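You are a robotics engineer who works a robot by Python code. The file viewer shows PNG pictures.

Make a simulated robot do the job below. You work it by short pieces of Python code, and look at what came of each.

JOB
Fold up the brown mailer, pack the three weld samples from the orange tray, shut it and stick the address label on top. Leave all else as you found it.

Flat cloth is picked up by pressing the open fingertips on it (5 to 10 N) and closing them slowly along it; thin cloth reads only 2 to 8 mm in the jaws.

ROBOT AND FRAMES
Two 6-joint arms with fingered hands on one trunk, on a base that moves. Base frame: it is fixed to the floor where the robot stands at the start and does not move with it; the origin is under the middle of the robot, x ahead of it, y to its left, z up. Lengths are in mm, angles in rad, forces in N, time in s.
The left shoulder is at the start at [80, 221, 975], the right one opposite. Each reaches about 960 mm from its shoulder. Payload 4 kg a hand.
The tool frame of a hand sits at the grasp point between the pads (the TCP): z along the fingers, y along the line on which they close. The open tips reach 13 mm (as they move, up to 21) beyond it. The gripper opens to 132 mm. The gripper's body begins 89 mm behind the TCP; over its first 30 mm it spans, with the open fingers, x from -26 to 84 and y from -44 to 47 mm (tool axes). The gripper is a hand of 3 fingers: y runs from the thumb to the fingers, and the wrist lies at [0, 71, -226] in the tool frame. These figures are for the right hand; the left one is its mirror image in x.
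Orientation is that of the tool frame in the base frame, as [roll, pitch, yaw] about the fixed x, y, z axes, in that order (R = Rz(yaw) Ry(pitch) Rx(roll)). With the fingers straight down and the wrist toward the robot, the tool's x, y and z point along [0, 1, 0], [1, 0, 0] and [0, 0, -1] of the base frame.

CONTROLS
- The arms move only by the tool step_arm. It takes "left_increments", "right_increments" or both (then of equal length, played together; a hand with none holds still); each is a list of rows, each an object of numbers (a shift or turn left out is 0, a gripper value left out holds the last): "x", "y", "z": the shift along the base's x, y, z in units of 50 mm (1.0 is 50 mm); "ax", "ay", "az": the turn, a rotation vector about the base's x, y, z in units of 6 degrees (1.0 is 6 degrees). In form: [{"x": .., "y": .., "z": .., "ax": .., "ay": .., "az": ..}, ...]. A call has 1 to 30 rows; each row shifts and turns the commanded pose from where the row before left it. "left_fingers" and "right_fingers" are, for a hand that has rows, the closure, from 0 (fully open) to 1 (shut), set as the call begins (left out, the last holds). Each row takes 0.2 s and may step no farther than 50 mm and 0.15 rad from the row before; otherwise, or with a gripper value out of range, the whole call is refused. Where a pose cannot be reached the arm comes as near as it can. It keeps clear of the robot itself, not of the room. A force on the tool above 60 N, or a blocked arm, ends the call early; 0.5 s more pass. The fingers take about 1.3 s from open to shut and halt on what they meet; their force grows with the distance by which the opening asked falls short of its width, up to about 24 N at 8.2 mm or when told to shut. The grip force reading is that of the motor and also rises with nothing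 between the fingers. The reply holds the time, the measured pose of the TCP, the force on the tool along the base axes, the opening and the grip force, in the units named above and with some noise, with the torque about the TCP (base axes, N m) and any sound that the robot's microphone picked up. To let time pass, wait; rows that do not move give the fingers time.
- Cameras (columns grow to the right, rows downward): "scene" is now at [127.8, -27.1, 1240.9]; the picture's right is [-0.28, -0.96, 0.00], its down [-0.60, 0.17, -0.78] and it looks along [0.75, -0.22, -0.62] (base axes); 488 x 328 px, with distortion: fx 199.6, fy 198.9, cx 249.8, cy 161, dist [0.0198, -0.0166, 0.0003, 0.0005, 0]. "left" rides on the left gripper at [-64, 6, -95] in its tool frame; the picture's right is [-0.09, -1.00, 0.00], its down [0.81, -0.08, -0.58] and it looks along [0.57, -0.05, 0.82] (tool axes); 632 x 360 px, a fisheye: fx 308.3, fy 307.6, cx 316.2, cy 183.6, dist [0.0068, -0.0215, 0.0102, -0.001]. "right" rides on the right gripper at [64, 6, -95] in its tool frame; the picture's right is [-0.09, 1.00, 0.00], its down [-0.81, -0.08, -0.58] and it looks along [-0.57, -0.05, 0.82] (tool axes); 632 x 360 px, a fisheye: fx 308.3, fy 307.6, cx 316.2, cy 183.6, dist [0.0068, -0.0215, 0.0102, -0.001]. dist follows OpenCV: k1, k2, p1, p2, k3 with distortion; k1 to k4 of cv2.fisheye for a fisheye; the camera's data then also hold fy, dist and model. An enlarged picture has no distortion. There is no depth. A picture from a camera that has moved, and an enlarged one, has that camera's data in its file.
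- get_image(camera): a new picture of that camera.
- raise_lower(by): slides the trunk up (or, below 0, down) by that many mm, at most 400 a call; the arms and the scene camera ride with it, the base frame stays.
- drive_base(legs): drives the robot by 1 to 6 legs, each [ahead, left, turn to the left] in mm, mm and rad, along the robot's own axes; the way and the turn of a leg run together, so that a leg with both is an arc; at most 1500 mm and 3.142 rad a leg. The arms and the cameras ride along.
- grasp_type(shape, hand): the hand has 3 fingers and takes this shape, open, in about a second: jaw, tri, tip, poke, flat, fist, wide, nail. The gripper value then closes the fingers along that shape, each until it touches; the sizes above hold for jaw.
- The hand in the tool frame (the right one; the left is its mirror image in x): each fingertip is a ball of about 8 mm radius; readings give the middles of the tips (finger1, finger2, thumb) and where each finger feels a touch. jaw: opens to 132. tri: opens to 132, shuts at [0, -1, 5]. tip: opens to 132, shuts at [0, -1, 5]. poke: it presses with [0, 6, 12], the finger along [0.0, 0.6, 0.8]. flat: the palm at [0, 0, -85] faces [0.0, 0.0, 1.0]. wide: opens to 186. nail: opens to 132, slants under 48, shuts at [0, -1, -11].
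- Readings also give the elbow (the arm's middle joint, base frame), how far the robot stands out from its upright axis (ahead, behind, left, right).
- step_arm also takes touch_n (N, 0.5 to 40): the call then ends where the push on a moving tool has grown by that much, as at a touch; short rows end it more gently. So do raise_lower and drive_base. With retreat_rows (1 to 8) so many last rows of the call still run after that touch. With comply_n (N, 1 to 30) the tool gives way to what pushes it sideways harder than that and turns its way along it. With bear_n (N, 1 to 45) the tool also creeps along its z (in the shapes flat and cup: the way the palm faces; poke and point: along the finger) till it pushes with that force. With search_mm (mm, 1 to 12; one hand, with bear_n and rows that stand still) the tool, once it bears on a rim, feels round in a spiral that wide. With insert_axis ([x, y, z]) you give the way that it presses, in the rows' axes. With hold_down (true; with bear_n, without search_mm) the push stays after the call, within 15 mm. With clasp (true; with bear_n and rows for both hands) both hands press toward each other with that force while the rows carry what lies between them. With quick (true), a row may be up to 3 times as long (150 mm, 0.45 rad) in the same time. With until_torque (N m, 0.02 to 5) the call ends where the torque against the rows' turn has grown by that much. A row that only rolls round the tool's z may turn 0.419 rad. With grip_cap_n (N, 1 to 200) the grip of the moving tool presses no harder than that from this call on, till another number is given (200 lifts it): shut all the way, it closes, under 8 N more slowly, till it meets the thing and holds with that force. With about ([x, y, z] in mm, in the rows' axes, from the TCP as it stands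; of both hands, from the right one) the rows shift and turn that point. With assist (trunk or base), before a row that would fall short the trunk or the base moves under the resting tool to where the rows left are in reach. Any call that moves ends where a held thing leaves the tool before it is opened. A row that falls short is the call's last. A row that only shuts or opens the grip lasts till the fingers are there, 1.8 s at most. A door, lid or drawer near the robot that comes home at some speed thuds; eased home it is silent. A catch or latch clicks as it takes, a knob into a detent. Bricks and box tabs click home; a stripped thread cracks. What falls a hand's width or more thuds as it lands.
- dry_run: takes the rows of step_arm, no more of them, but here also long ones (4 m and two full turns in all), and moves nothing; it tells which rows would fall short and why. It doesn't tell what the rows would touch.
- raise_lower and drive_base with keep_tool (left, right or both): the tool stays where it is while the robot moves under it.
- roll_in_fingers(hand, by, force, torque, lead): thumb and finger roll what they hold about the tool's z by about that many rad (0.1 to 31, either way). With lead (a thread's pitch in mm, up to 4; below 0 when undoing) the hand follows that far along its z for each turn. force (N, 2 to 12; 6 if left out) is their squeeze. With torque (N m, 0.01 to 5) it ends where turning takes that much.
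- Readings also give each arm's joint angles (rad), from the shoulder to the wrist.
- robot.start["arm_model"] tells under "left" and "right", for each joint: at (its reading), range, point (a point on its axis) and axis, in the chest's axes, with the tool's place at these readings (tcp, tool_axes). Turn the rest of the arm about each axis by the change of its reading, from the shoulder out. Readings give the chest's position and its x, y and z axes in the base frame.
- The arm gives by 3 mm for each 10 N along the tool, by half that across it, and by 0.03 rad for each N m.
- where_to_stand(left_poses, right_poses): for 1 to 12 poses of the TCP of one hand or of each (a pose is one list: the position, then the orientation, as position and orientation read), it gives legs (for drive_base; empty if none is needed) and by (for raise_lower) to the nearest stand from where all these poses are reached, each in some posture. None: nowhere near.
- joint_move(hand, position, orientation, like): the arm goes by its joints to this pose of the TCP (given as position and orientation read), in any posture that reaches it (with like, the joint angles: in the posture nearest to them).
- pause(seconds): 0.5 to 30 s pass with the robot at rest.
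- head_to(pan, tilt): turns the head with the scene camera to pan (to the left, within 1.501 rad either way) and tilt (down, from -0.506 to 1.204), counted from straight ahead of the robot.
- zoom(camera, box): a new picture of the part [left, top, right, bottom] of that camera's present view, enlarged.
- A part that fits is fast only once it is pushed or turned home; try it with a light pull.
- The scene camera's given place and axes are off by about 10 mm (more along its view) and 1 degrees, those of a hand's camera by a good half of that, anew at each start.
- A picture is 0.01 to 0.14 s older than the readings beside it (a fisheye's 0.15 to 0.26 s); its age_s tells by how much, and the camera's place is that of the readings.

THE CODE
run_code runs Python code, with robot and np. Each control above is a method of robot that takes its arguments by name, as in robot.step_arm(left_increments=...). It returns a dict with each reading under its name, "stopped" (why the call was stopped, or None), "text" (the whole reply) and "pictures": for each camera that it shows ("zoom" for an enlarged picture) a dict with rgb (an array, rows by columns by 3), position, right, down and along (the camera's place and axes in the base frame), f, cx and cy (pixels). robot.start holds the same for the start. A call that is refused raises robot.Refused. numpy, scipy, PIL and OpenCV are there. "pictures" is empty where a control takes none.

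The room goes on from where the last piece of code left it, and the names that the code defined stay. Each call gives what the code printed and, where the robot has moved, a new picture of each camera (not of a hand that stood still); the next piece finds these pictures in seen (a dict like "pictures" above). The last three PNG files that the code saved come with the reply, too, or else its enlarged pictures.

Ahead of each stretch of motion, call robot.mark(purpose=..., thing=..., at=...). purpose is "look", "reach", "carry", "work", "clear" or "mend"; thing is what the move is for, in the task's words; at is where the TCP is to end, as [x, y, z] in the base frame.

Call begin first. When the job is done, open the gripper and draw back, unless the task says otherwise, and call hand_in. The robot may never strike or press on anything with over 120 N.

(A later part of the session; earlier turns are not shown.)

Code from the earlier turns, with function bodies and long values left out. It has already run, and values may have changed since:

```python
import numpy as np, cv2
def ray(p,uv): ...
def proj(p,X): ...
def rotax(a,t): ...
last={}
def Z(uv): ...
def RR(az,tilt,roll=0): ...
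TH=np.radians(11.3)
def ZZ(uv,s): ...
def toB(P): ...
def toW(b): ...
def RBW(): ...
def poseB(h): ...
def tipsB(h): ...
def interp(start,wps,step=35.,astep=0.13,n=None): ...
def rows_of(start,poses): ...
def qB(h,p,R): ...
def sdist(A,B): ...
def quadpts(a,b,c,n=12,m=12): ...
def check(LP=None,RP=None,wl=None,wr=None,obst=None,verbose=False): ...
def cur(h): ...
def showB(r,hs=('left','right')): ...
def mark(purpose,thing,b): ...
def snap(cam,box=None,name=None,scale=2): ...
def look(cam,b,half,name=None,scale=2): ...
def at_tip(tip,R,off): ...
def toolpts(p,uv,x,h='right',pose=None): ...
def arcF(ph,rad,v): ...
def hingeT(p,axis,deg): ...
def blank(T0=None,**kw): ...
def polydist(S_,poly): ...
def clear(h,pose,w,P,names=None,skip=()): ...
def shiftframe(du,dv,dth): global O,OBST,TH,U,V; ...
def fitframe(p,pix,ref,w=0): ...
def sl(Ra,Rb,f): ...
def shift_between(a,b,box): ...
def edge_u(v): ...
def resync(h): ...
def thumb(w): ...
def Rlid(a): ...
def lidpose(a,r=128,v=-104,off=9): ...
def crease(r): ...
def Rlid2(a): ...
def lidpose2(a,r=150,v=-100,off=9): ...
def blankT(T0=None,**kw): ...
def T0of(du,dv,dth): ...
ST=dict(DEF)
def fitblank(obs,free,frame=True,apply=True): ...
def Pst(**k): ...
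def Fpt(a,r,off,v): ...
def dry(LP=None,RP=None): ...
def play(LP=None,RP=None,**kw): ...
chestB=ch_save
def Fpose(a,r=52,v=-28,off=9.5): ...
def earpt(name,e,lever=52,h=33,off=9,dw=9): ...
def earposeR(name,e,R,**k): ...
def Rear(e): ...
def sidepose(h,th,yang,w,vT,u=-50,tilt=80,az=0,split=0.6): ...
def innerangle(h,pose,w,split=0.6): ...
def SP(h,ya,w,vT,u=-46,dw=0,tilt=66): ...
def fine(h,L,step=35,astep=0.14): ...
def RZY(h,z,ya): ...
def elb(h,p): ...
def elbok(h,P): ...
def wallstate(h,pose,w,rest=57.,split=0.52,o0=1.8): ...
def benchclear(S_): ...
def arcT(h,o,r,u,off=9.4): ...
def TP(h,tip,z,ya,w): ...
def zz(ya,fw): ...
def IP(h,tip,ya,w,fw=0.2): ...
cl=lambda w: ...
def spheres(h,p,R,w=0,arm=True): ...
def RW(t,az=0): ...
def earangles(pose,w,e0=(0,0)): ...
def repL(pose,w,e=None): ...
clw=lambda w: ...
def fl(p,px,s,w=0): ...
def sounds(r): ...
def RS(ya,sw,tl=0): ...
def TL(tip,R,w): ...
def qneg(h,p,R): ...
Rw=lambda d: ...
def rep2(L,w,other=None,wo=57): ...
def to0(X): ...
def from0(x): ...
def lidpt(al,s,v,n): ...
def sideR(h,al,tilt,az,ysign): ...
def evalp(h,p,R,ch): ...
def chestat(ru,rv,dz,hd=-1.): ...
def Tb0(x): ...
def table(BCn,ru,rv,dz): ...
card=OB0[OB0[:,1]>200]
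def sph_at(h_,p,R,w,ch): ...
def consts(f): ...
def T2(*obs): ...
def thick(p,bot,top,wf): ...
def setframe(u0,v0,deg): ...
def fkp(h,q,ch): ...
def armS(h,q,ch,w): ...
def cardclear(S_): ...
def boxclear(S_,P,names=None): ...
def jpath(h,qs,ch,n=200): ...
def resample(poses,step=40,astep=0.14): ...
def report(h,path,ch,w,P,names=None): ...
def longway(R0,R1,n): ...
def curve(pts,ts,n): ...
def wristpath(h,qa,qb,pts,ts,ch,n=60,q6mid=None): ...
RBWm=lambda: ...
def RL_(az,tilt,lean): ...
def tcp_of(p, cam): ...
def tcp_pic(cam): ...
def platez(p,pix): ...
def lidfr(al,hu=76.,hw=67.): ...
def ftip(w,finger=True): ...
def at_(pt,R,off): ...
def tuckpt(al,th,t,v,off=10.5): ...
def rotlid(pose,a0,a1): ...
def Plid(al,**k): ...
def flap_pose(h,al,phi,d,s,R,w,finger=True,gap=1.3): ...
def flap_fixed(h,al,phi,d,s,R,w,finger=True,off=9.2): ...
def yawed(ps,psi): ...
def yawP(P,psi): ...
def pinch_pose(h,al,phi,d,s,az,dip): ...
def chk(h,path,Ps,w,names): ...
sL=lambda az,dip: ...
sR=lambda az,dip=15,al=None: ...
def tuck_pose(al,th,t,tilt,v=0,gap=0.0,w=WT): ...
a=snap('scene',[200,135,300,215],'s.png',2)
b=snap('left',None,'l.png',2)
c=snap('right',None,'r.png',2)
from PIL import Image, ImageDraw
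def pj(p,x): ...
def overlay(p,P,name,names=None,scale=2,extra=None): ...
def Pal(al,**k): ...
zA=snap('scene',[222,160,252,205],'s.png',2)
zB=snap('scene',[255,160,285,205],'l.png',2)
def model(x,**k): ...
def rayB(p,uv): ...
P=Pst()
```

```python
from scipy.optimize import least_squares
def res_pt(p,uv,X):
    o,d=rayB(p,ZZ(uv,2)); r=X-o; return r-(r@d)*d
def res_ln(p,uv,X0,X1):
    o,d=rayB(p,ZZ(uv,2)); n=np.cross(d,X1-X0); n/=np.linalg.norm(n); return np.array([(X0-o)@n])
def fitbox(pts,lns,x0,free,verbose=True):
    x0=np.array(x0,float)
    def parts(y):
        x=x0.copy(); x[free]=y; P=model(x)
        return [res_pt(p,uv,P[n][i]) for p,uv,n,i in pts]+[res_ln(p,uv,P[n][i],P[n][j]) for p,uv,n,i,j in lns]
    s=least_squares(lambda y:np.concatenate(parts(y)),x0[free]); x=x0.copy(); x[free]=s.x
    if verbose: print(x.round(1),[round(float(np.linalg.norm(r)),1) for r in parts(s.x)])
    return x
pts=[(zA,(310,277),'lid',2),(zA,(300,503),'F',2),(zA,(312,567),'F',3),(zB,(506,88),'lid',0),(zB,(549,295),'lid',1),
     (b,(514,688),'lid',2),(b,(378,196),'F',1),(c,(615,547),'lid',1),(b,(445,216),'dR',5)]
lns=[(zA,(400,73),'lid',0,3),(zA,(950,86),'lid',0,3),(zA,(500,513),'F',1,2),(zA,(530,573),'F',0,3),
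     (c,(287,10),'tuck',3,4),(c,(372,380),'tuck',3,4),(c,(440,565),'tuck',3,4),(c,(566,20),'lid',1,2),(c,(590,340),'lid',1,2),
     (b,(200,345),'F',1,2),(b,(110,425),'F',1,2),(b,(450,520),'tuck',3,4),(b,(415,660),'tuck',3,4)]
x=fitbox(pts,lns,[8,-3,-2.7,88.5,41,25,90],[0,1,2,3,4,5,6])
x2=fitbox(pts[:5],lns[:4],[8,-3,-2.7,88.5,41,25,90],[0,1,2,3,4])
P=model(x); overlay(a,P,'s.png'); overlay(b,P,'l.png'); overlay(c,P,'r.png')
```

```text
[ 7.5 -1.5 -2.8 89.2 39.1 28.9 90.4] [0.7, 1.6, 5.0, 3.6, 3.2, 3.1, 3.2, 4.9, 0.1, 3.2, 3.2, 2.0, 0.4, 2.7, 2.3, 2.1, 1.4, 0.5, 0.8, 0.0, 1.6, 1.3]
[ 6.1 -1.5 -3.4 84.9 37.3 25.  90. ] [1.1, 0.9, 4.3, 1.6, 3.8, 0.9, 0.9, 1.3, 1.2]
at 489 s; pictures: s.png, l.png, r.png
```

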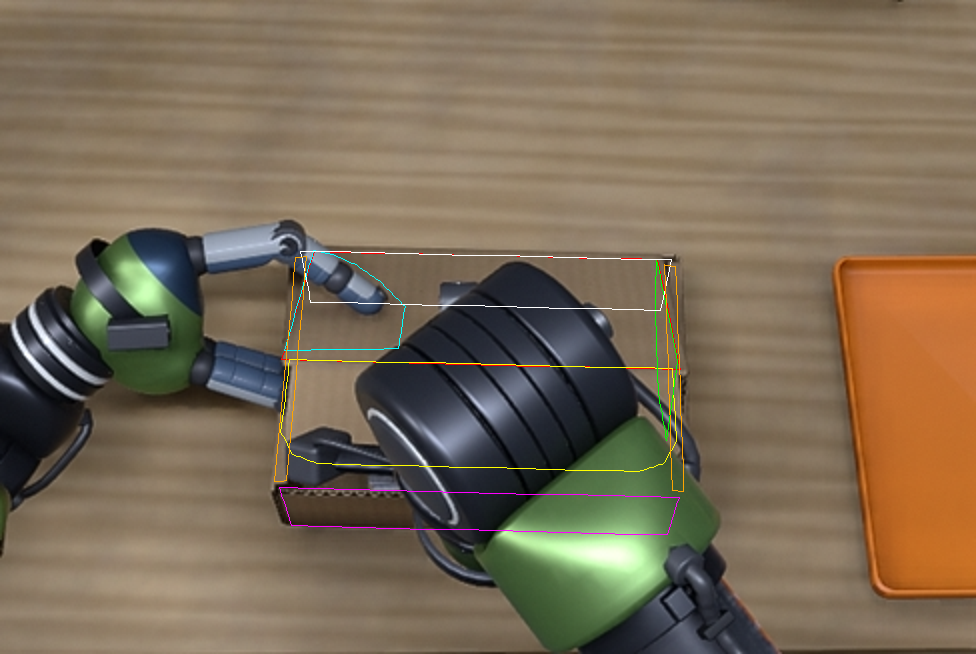

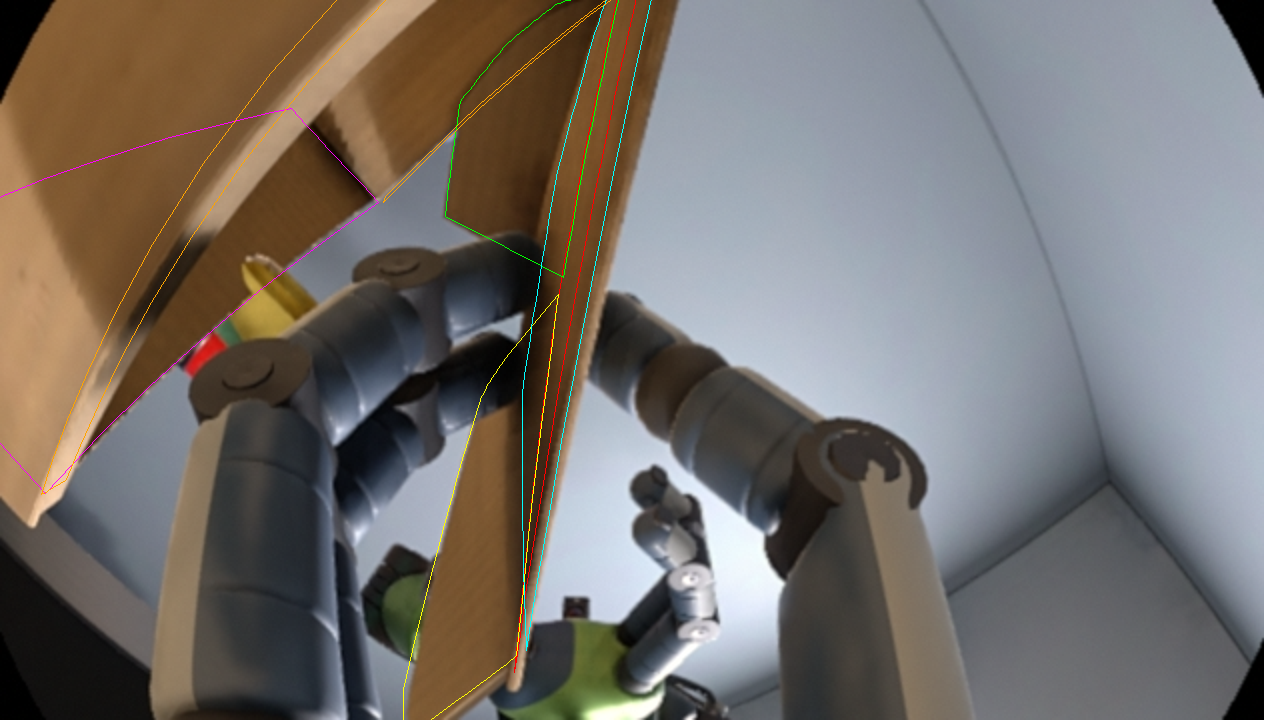

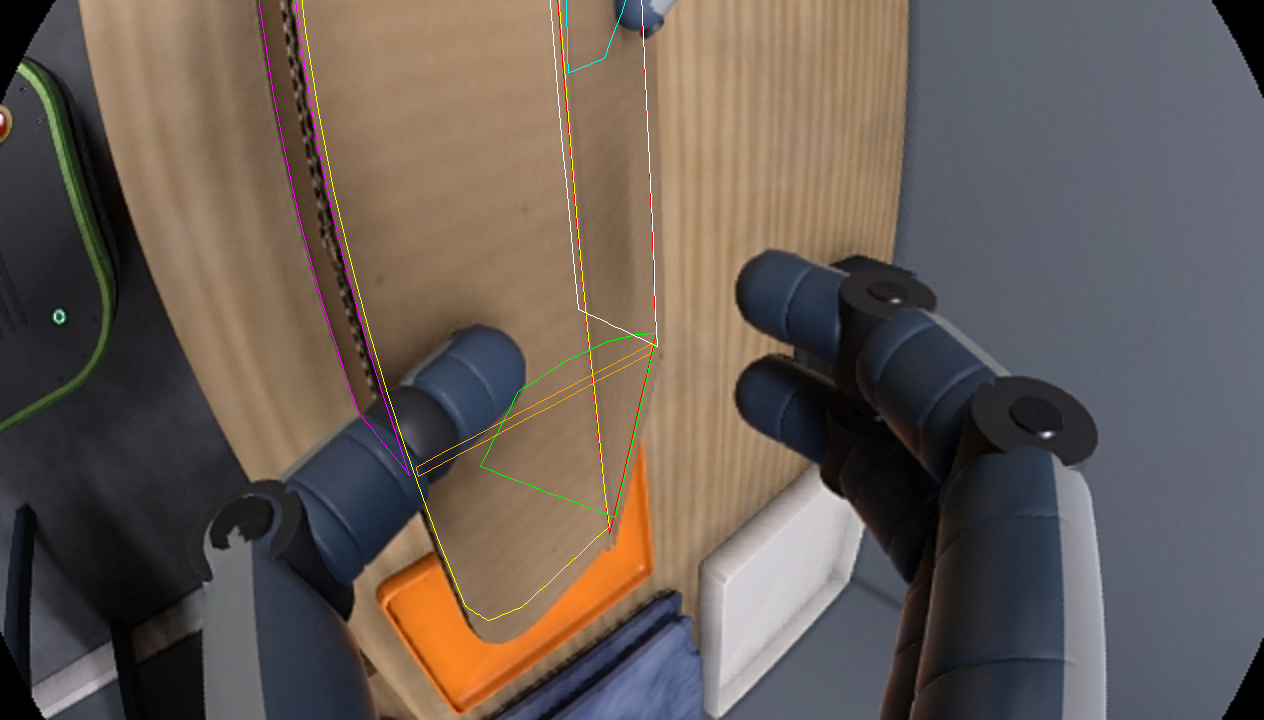

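```python
print(cur('left')[0],cur('right')[0])
shiftframe(7.5,-1.5,-2.8); cardB=Tb0(card); ch=chestB()
ST.update(B=89,lid=180-89-39,tuck=29,dR=90)
print(cur('left')[0],cur('right')[0], np.degrees(TH))
for h in('left','right'):
    p,R=poseB(h); t=np.array(tipsB(h)); print(h,p.round(1),t.round(1).tolist(),((t-p)@R).round(1).tolist())
    H,es,en=lidfr(39); print('  lid coords s,n',((t-H)@es).round(1),((t-H)@en).round(1))
print(last['text'][:2500])
```

```text
[ 23.57212828  62.87438353 132.24932488] [-52.60350258   0.         201.74529349]
[ 12.90826655  65.08264913 132.24932488] [-60.10502191  -1.43783306 201.74529349] 10.094662043753207
left [ 13.   66.5 132.8] [[7.3, 62.3, 110.2], [-12.0, 59.3, 125.1], [13.5, 64.3, 132.4]] [[-11.6, 20.0, 5.2], [12.7, 23.6, 4.6], [-0.3, -0.0, 2.3]]
  lid coords s,n [ 80.5 104.9  89.7] [  9.6  10.3 -11.5]
right [-60.9  -2.5 203. ] [[-37.3, 10.9, 217.2], [-36.6, -13.8, 217.6], [-79.2, -2.6, 178.7]] [[12.2, 27.4, 6.3], [-12.5, 27.3, 5.5], [0.7, -30.0, 5.3]]
  lid coords s,n [182.5 182.3 190.9] [-45.5 -46.2  10.9]
clock: 488.8
left_position: [506.2, -116.5, 986.0]
left_orientation: [-1.681, -0.793, -2.759]
left_contact_force: [-1.2, -3.7, -2.4]
left_mean force: [-0.75, -2.56, -2.86]
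left_ft_torque: [0.07, -0.09, -0.02]
left_gripper_width: 9.5
left_grasp_force: 12.4
left_shape: jaw
left_fingertips: [[-11.6, 20.0, 5.2], [12.7, 23.6, 4.6], [-0.3, 0.0, 2.3]]
left_touch: [[-11.1, 13.7, 5.5], [11.8, 18.1, 5.5], [-0.5, 6.6, 2.4]]
left_joint angles: [0.183, 0.23, 0.0, 0.621, 2.161, -1.525, 1.628]
left_elbow: [172.7, -1.2, 1208.5]
right_position: [445.5, -197.4, 1056.2]
right_orientation: [2.39, -0.006, 1.799]
right_contact_force: [-1.4, 1.1, 5.5]
right_mean force: [-0.21, 1.19, 6.11]
right_ft_torque: [0.01, 0.13, 0.0]
right_gripper_width: 39.5
right_grasp_force: 0.1
right_shape: jaw
right_fingertips: [[12.2, 27.4, 6.3], [-12.5, 27.3, 5.5], [0.7, -30.0, 5.3]]
right_touch: [-, -, [0.3, -36.9, 10.7]]
right_joint angles: [-0.714, -0.124, 0.0, 2.047, -0.031, -1.874, 0.668]
right_elbow: [139.6, -486.1, 1189.2]
trunk travel left (down, up): [-818.0, 22.0]
robot x, y, heading: [21.7, -278.7, 0.191]
stands out: [556.0, 290.0, 347.0, 321.0]
chest position: [25.3, -276.9, 1563.7]
chest axes: [[0.9813, 0.1926, -0.0018], [-0.1926, 0.9813, -0.0003], [0.0017, 0.0007, 1.0]]
head pan, tilt: [-0.002, 1.049]
stops so far: 1
at 489 s; pictures: none, as the robot has not moved
```

```python
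TOFF=np.array([0.5,-30,5.2])
def thumbpose(al,th,t,tilt,off=12.6,v=-2):
    return at_(tuckpt(al,th,t,v,off),RR(0,tilt),TOFF)
def tuckco(x,al,th):
    C=tuckpt(al,th,0,0,0); e=tuckpt(al,th,1,0,0)-C; n=tuckpt(al,th,0,0,1)-C; return (x-C)@e,(x-C)@n
thumb=np.array(tipsB('right'))[2]; print(tuckco(thumb,39,29), thumbpose(39,29,45.3,43)[0], cur('right')[0],poseB('right')[0])
for th in range(29,115,10):
    f=(th-29)/79; tilt=43-10*f; t=45.3-8*np.radians(th-29+10*f)+4*f
    p,R=thumbpose(39,th,t,tilt); m,q=evalp('right',p,R,ch)
    fg=p+R@ftip(40); H,es,en=lidfr(39)
    S_=armS('right',q,ch,40); P=Pal(39,tuck=th)
    print(th,round(t,1),round(tilt,1),p.round(0),'m %.2f'%m,np.round(q,2)[[0,1,3,4,5,6]],'finger s,n',((fg-H)@es).round(0),((fg-H)@en).round(0),boxclear(S_,P,['lid','tuck','F']))
for w_ in (200,170,140,120,100):
    print(w_,[(tl,round(evalp('right',np.array([-45,0,w_]),RR(0,tl),ch)[0],2)) for tl in (10,15,20,25,30,35)])
```

```text
(np.float64(45.441336732597115), np.float64(12.722425112107345)) [-60.71576901  -2.5        202.78928689] [-60.10502191  -1.43783306 201.74529349] [-60.90946477  -2.46028953 203.02305551]
29 45.3 43.0 [-61.  -2. 203.] m 0.12 [-0.72 -0.11  2.03 -0.04 -1.88  0.73] finger s,n 183.0 -47.0 {'lid': 39.4, 'tuck': 8.0, 'F': 107.1}
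39 44.2 41.7 [-62.  -2. 195.] m 0.12 [-0.72 -0.11  2.01 -0.02 -1.88  0.73] finger s,n 178.0 -40.0 {'lid': 37.7, 'tuck': 7.9, 'F': 99.5}
49 43.2 40.5 [-62.  -2. 187.] m 0.13 [-0.71 -0.1   1.98 -0.01 -1.88  0.72] finger s,n 172.0 -33.0 {'lid': 34.9, 'tuck': 7.7, 'F': 91.8}
59 42.1 39.2 [-61.  -2. 179.] m 0.13 [-0.69 -0.09  1.96  0.01 -1.88  0.71] finger s,n 166.0 -28.0 {'lid': 26.5, 'tuck': 7.4, 'F': 84.3}
69 41.0 37.9 [-58.  -2. 171.] m 0.13 [-0.68 -0.08  1.93  0.02 -1.88  0.7 ] finger s,n 158.0 -23.0 {'lid': 18.7, 'tuck': 7.1, 'F': 77.2}
79 40.0 36.7 [-54.  -2. 164.] m 0.13 [-0.66 -0.06  1.9   0.04 -1.88  0.69] finger s,n 151.0 -20.0 {'lid': 12.4, 'tuck': 6.6, 'F': 70.7}
89 38.9 35.4 [-50.  -2. 158.] m 0.12 [-0.65 -0.04  1.87  0.05 -1.89  0.68] finger s,n 143.0 -18.0 {'lid': 9.3, 'tuck': 6.2, 'F': 65.1}
99 37.8 34.1 [-45.  -2. 153.] m 0.12 [-0.63 -0.02  1.83  0.06 -1.89  0.67] finger s,n 135.0 -17.0 {'lid': 8.3, 'tuck': 5.6, 'F': 60.8}
109 36.8 32.9 [-39.  -2. 149.] m 0.11 [-0.61 -0.    1.8   0.08 -1.9   0.65] finger s,n 127.0 -17.0 {'lid': 8.4, 'tuck': 5.1, 'F': 58.1}
200 [(10, np.float64(-0.34)), (15, np.float64(-0.29)), (20, np.float64(-0.23)), (25, np.float64(-0.16)), (30, np.float64(-0.09)), (35, np.float64(-0.01))]
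170 [(10, np.float64(-0.26)), (15, np.float64(-0.21)), (20, np.float64(-0.15)), (25, np.float64(-0.08)), (30, np.float64(-0.0)), (35, np.float64(0.08))]
140 [(10, np.float64(-0.18)), (15, np.float64(-0.13)), (20, np.float64(-0.06)), (25, np.float64(0.01)), (30, np.float64(0.09)), (35, np.float64(0.17))]
120 [(10, np.float64(-0.13)), (15, np.float64(-0.07)), (20, np.float64(-0.01)), (25, np.float64(0.07)), (30, np.float64(0.14)), (35, np.float64(0.23))]
100 [(10, np.float64(-0.07)), (15, np.float64(-0.01)), (20, np.float64(0.05)), (25, np.float64(0.12)), (30, np.float64(0.2)), (35, np.float64(0.28))]
at 489 s; pictures: none, as the robot has not moved
```

```python
def arcpose(th,al=39):
    f=(th-29)/79; tilt=43-12*f; t=45.3-8*np.radians(th-29+12*f)+4*f
    return thumbpose(al,th,t,tilt)
RP=[arcpose(th) for th in np.arange(34,66,5)]
mark('work','mailer tuck flap',RP[-1][0])
r=play(None,RP,still=3)
for h in('left','right'):
    p,R=poseB(h); t=np.array(tipsB(h)); print(h,p.round(1),((t-p)@R).round(1).tolist(),last[h+'_touch'])
a=snap('scene',[200,135,300,215],'s.png',2); b=snap('left',None,'l.png',2); c=snap('right',None,'r.png',2)
P=Pal(39,tuck=64); overlay(a,P,'s.png'); overlay(b,P,'l.png'); overlay(c,P,'r.png')
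```

```text
R [-59.4, -3.5, 174.7] z [0.61, 0.01, -0.79] y [0.79, -0.0, 0.61] F [-0.5, -0.1, 6.6] w 39.4 g 0.1 tips [[-33.9, 8.6, 186.6], [-34.4, -16.1, 187.0], [-79.7, -3.7, 154.2]]
  | left_mean force: [-0.07, -1.48, -3.13]
  | left_touch: [[-10.2, 14.9, 6.1], [13.1, 19.3, 5.7], [-0.8, 5.3, 2.3]]
  | right_mean force: [-0.28, 0.38, 6.57]
  | right_touch: [-, -, [4.4, -32.0, 14.6]]
left [ 13.2  66.9 132.8] [[-12.0, 19.3, 5.0], [12.7, 23.6, 4.6], [-0.8, 0.1, 2.8]] [[-10.2, 14.9, 6.1], [13.1, 19.3, 5.7], [-0.8, 5.3, 2.3]]
right [-59.4  -3.5 174.7] [[12.2, 27.4, 6.3], [-12.5, 27.3, 5.5], [-0.3, -28.6, 3.8]] [None, None, [4.4, -32.0, 14.6]]
at 491 s; pictures: scene, right, s.png, l.png, r.png
```

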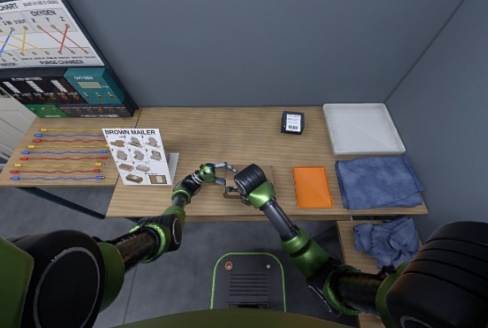

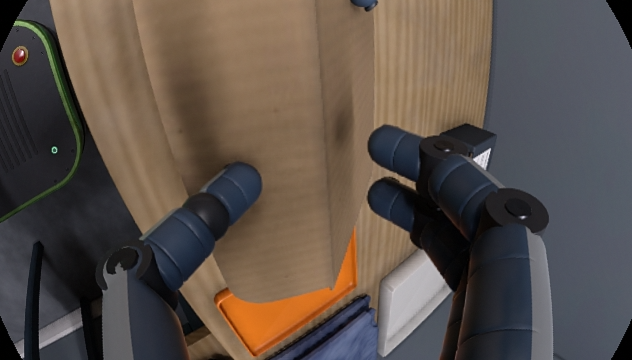

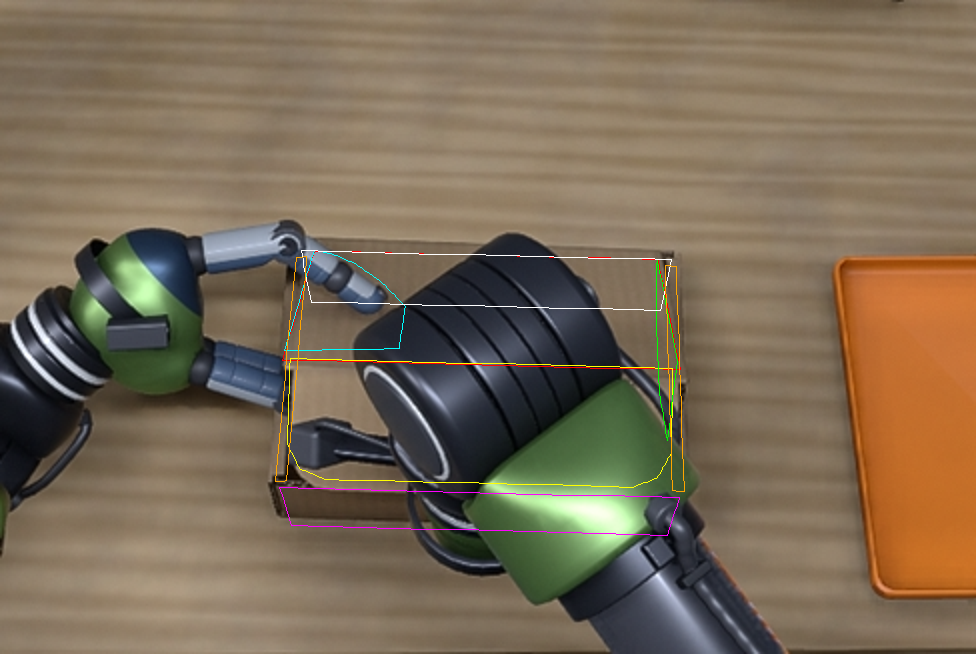

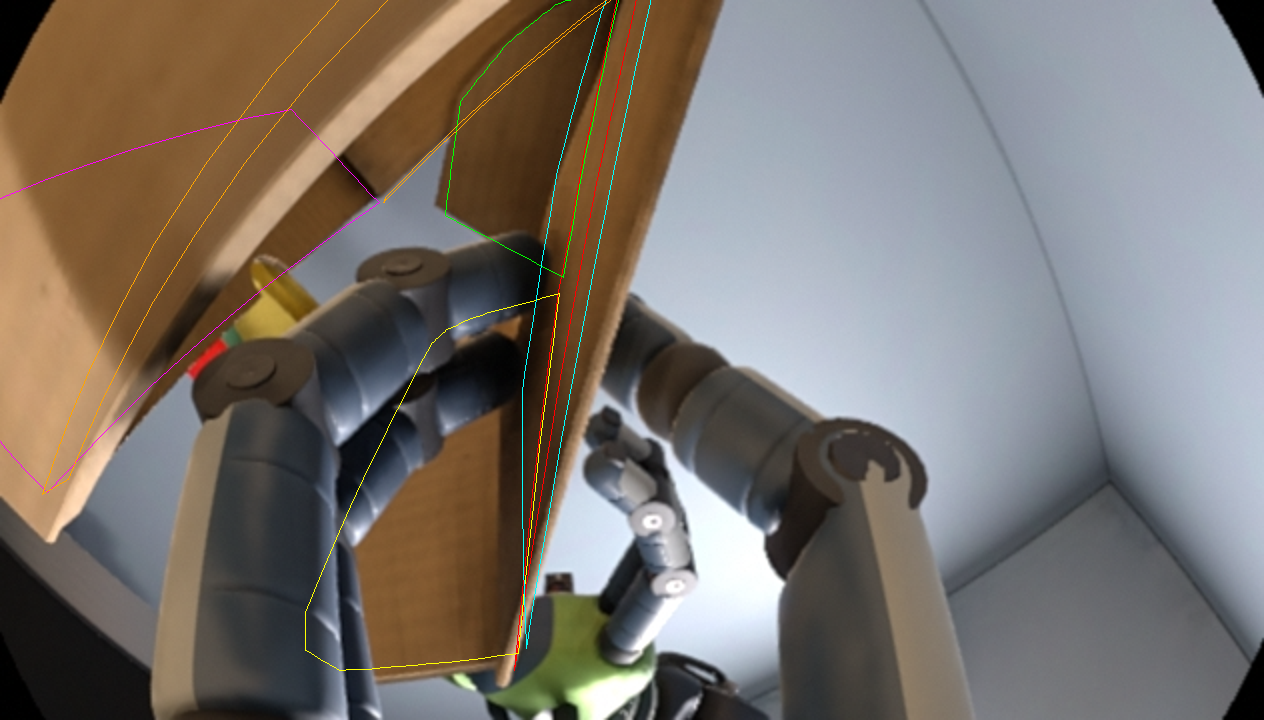

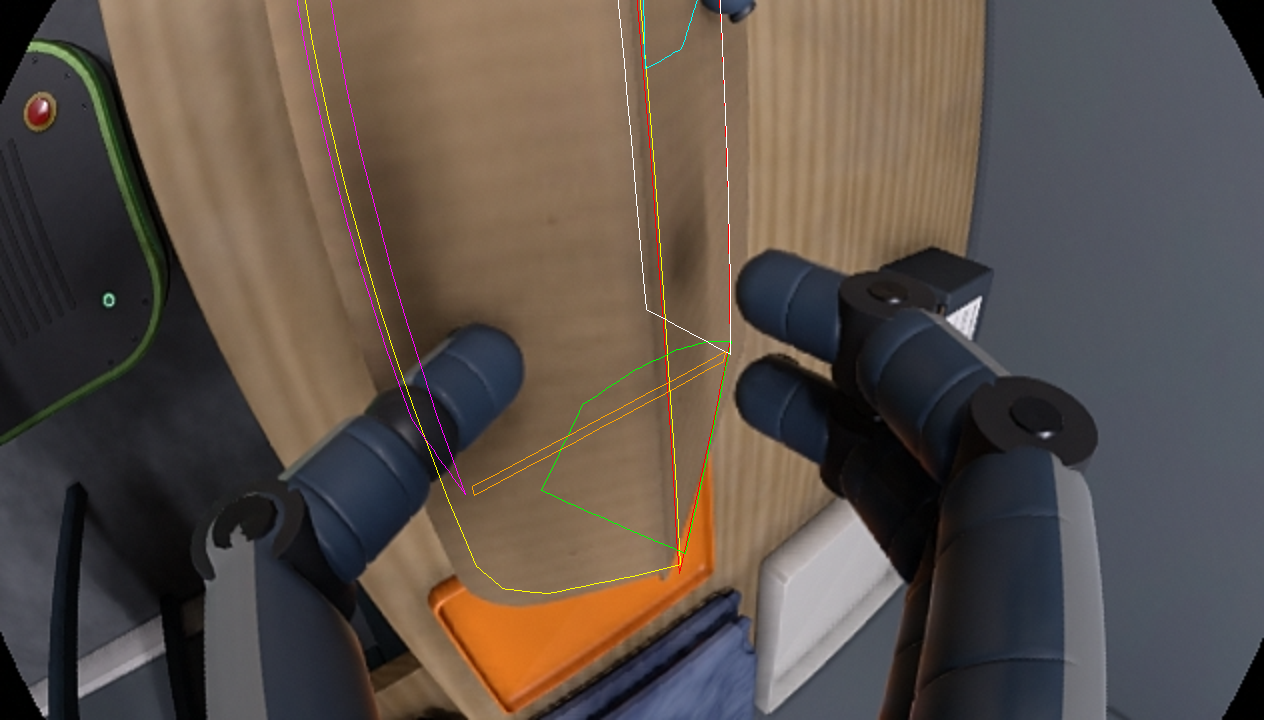

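```python
zL=snap('left',[130,0,400,154],'l.png',2)
zA=snap('scene',[222,158,252,203],'s.png',2)
zB=snap('scene',[255,158,285,203],'r.png',2)
print(last['left_ft_torque'],last['right_ft_torque'])
```

```text
[0.08, -0.13, 0.02] [0.05, 0.11, -0.02]
at 491 s; pictures: l.png, s.png, r.png
```

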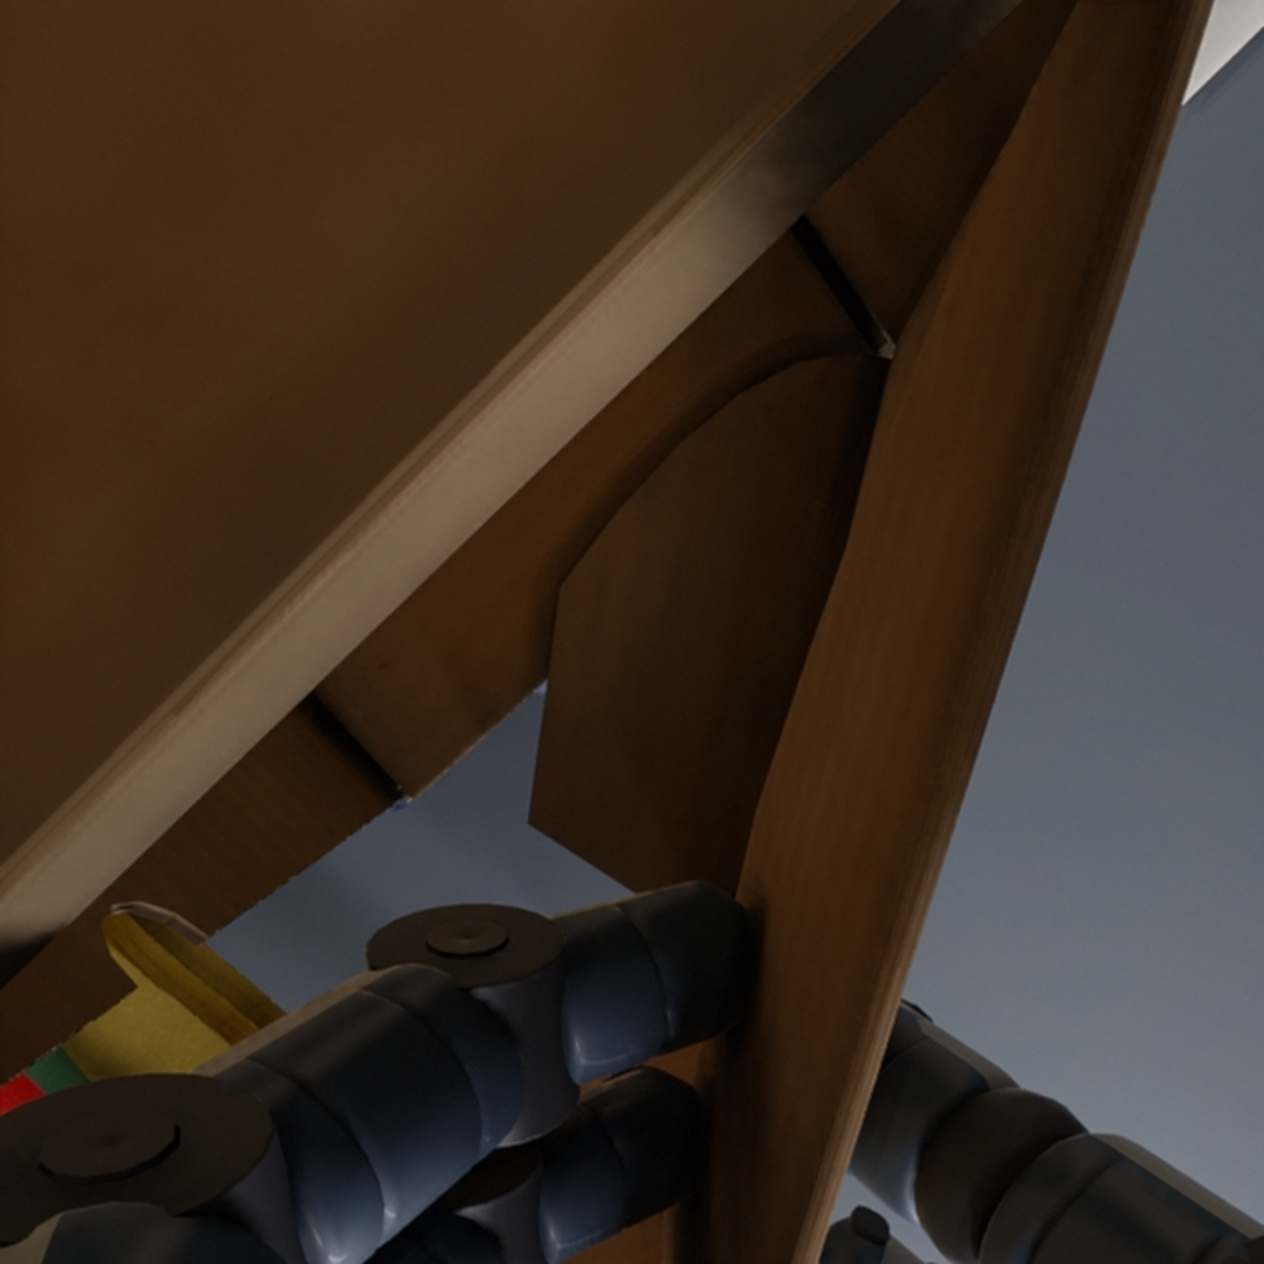

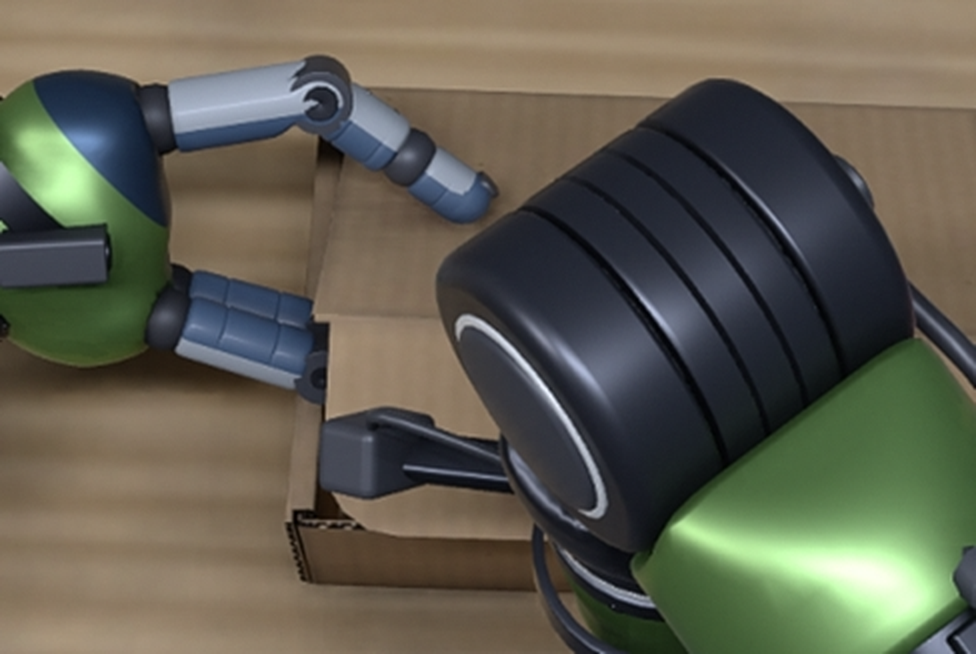

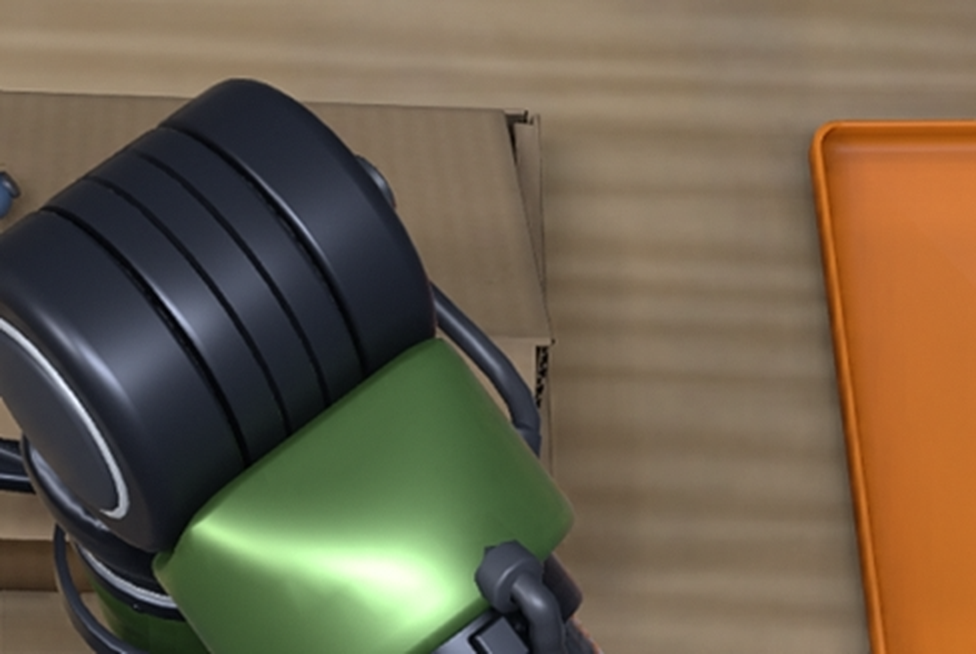

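```python
def model(x,**k):
    du,dv,dth,B_,al,th,dR_=x[:7]; pit,rol=(x[7],x[8]) if len(x)>7 else (0,0)
    P=Pst(B=B_,lid=180-B_-al,tuck=th,dR=dR_,**k); M=Rw(dth)@rotax([0,1,0],np.radians(pit))@rotax([1,0,0],np.radians(rol))
    dz=-(P['base']@M.T)[:,2].min()
    return {n:P[n]@M.T+np.array([du,dv,dz]) for n in P}
pts=[(zA,(314,318),'lid',2),(zA,(295,516),'F',2),(zA,(308,582),'F',3),(zB,(504,112),'lid',0),(zB,(550,339),'lid',1),
     (b,(505,684),'lid',2),(zL,(405,797),'F',1),(c,(664,577),'lid',1),(zL,(529,823),'dR',5),(zL,(888,350),'bR',2)]
lns=[(zA,(400,90),'lid',0,3),(zA,(950,107),'lid',0,3),(zA,(520,590),'F',0,3),(zA,(450,537),'tuck',3,4),
     (c,(266,10),'tuck',3,4),(c,(368,380),'tuck',3,4),(c,(632,20),'lid',1,2),(c,(652,340),'lid',1,2),
     (zL,(220,932),'F',1,2),(zL,(1200,50),'lid',2,3),(zL,(850,1160),'lid',2,3),
     (zL,(1020,0),'bL',1,2),(zL,(60,935),'bL',1,2),(zL,(500,718),'bR',1,2),(b,(400,678),'tuck',6,7)]
x=fitbox(pts,lns,[3,0,-1,89,39,60,90,-3,2],[0,1,2,3,4,5,6,7,8])
P=model(x); overlay(a,P,'s.png'); overlay(b,P,'l.png'); overlay(c,P,'r.png'); print(P['base'].round(0))
```

```text
[ 3.8  4.1  0.3 89.1 35.9 51.3 93.3 -1.1  2.2] [0.9, 1.4, 2.1, 3.4, 1.8, 1.9, 2.2, 1.8, 0.6, 3.1, 0.5, 1.5, 0.9, 1.4, 0.7, 1.2, 1.6, 1.4, 2.0, 1.3, 0.8, 0.5, 1.5, 2.3, 1.2]
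[[ -70. -111.    0.]
 [ -72.  119.    9.]
 [  78.  119.   12.]
 [  80. -110.    3.]]
at 491 s; pictures: s.png, l.png, r.png
```

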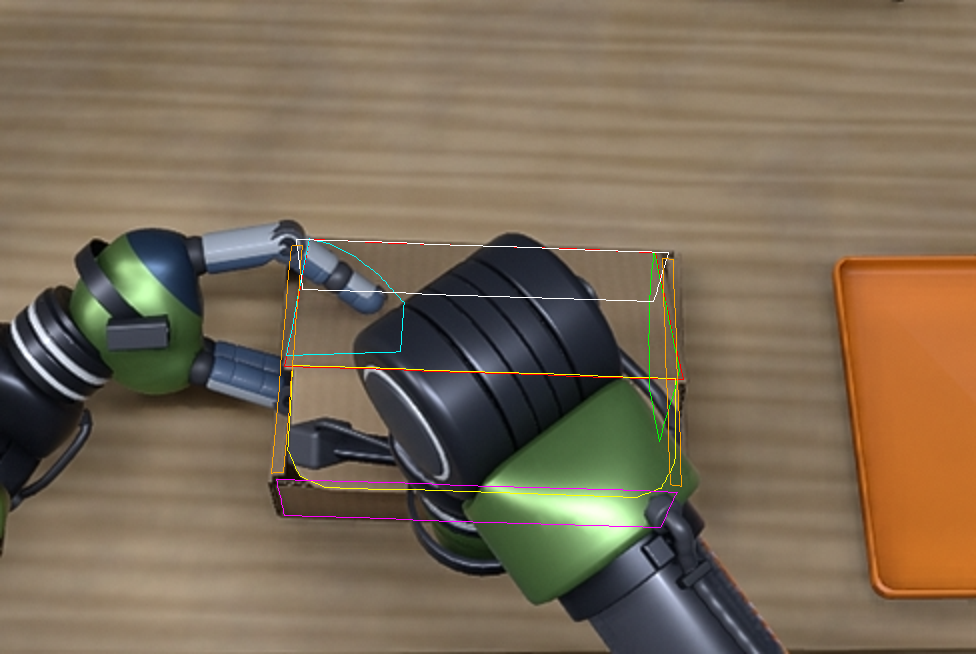

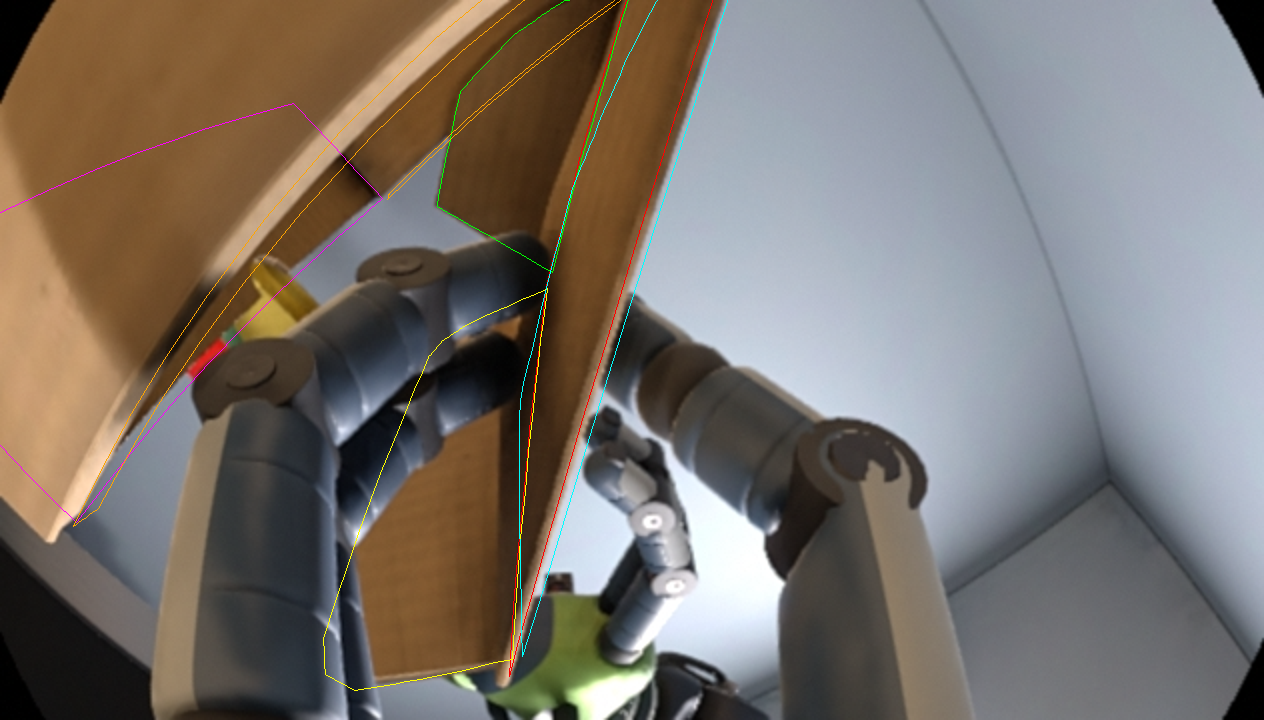

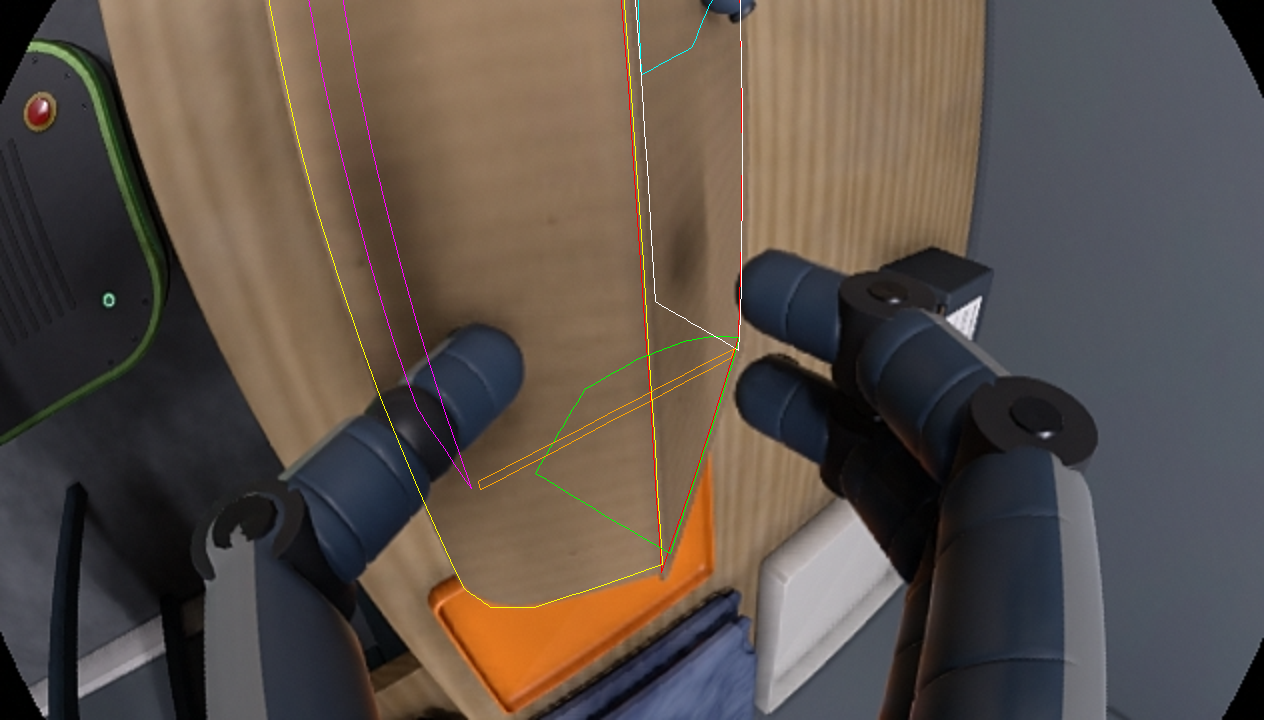

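```python
x0=fitbox(pts,lns,[3,0,-1,89,39,60,90,0,0],[0,1,2,3,4,5,6])
P=model(x); thumb=np.array(tipsB('right'))[2]
def tco(P,X):
    C=(P['tuck'][0]+P['tuck'][7])/2; e=(P['tuck'][3]+P['tuck'][4])/2-C; e/=np.linalg.norm(e); vv=P['tuck'][7]-P['tuck'][0]; vv/=np.linalg.norm(vv); n=np.cross(vv,e)
    return C.round(1),round((X-C)@e,1),round((X-C)@n,1),round(np.degrees(np.arcsin(e[2])),1)
print(tco(P,thumb),tco(model(x0),thumb))
pL,RL=poseB('left')
for w_,d in ((26,0),(18,5),(10,10),(26,8),(26,11)):
    H,es,en=lidfr(37); S_=spheres('left',pL+en*d,RL,w_,False); print(w_,d,boxclear(S_,model(x0),['bL','F','B']),boxclear(S_,model(x),['bL']))
```

```text
[ 4.4  0.7 -0.8 89.2 36.  45.7 93.1  0.   0. ] [3.2, 2.3, 5.1, 2.4, 5.2, 4.9, 2.0, 4.6, 0.1, 2.6, 2.3, 3.4, 0.5, 4.4, 4.0, 3.2, 2.0, 1.2, 2.1, 8.0, 5.9, 10.1, 7.9, 1.5, 0.3]
(array([-40.3,  -1.9, 156.3]), np.float64(38.4), np.float64(9.3), np.float64(-16.6)) (array([-36.8,   1.3, 151.6]), np.float64(41.8), np.float64(9.7), np.float64(-9.7))
26 0 {'bL': 21.2, 'F': 52.9, 'B': 59.4} {'bL': 11.6}
18 5 {'bL': 18.0, 'F': 49.1, 'B': 60.0} {'bL': 8.5}
10 10 {'bL': 14.8, 'F': 45.4, 'B': 60.9} {'bL': 5.4}
26 8 {'bL': 14.9, 'F': 44.9, 'B': 60.5} {'bL': 5.5}
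26 11 {'bL': 12.5, 'F': 41.9, 'B': 61.1} {'bL': 3.2}
at 491 s; pictures: none, as the robot has not moved
```

```python
shiftframe(4,2,0); cardB=Tb0(card); ch=chestB()
ST.update(lid=180-89-37,tuck=54)
thumb=np.array(tipsB('right'))[2]; print(tuckco(thumb,37,54),cur('right')[0],poseB('right')[0])
TOFF=np.array([0.,-29,4.5]); vT=cur('right')[0][1]
def arcpose(th,al=37):
    f=(th-54)/54; tilt=37.7-7.7*f; t=42-8*np.radians(th-54+7.7*f)+3*f
    return thumbpose(al,th,t,tilt,off=10,v=vT)
print([arcpose(t)[0].round(1) for t in (54,60,70,80,90,100,108)])
```

```text
(np.float64(41.97783722644926), np.float64(12.802397851155979)) [-63.00797381  -4.5        174.6106717 ] [-63.3760016   -5.54587265 174.72305551]
[array([-62.7,  -4.5, 172.8]), array([-61.3,  -4.5, 168.3]), array([-58.1,  -4.5, 161.2]), array([-53.8,  -4.5, 154.7]), array([-48.8,  -4.5, 149.1]), array([-43.1,  -4.5, 144.5]), array([-38.2,  -4.5, 141.5])]
at 491 s; pictures: none, as the robot has not moved
```

```python
ths=np.linspace(59,88,7); RP=[arcpose(th) for th in ths]
pL,RL=cur('left'); H,es,en=lidfr(40)
LP=[(pL+en*9*min(1,(i+1)/6),RL) for i in range(7)]
mark('work','mailer tuck flap',RP[-1][0])
r=play(LP,RP,still=3)
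def state():
    for h in('left','right'):
        p,R=poseB(h); t=np.array(tipsB(h)); print(h,p.round(1),((t-p)@R).round(1).tolist(),last[h+'_touch'],last[h+'_ft_torque'])
def pics(P):
    global a,b,c
    a=snap('scene',[200,135,300,215],'s.png',2); b=snap('left',None,'l.png',2); c=snap('right',None,'r.png',2)
    overlay(a,P,'s.png'); overlay(b,P,'l.png'); overlay(c,P,'r.png')
state(); pics(Pal(37,tuck=88))
```

```text
L [5.3, 66.1, 126.1] z [0.13, -0.99, -0.08] y [-0.71, -0.04, -0.7] F [2.2, 1.7, 0.0] w 8.7 g 12.0 tips [[1.4, 63.6, 105.3], [-17.9, 58.7, 118.7], [7.5, 63.1, 127.0]]
R [-51.5, -4.7, 148.9] z [0.54, 0.0, -0.84] y [0.84, 0.0, 0.54] F [-2.8, -0.6, 4.7] w 40.0 g 0.1 tips [[-25.1, 7.5, 158.5], [-25.6, -17.2, 159.0], [-74.2, -4.8, 129.8]]
  | left_mean force: [1.95, 2.47, 0.11]
  | left_touch: [[-10.1, 12.2, 4.8], [12.8, 17.3, 6.5], [-0.2, 4.1, 3.2]]
  | right_mean force: [-2.38, -0.51, 4.25]
  | right_touch: [-, -, [5.3, -32.9, 14.5]]
left [  5.3  66.1 126.1] [[-11.7, 17.5, 3.6], [11.8, 22.1, 4.9], [-0.4, -2.0, 3.2]] [[-10.1, 12.2, 4.8], [12.8, 17.3, 6.5], [-0.2, 4.1, 3.2]] [0.08, -0.11, 0.01]
right [-51.5  -4.7 148.9] [[12.2, 27.4, 6.3], [-12.5, 27.3, 5.5], [-0.1, -29.4, 3.8]] [None, None, [5.3, -32.9, 14.5]] [-0.04, 0.14, 0.04]
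at 493 s; pictures: scene, right, left, s.png, l.png, r.png
```

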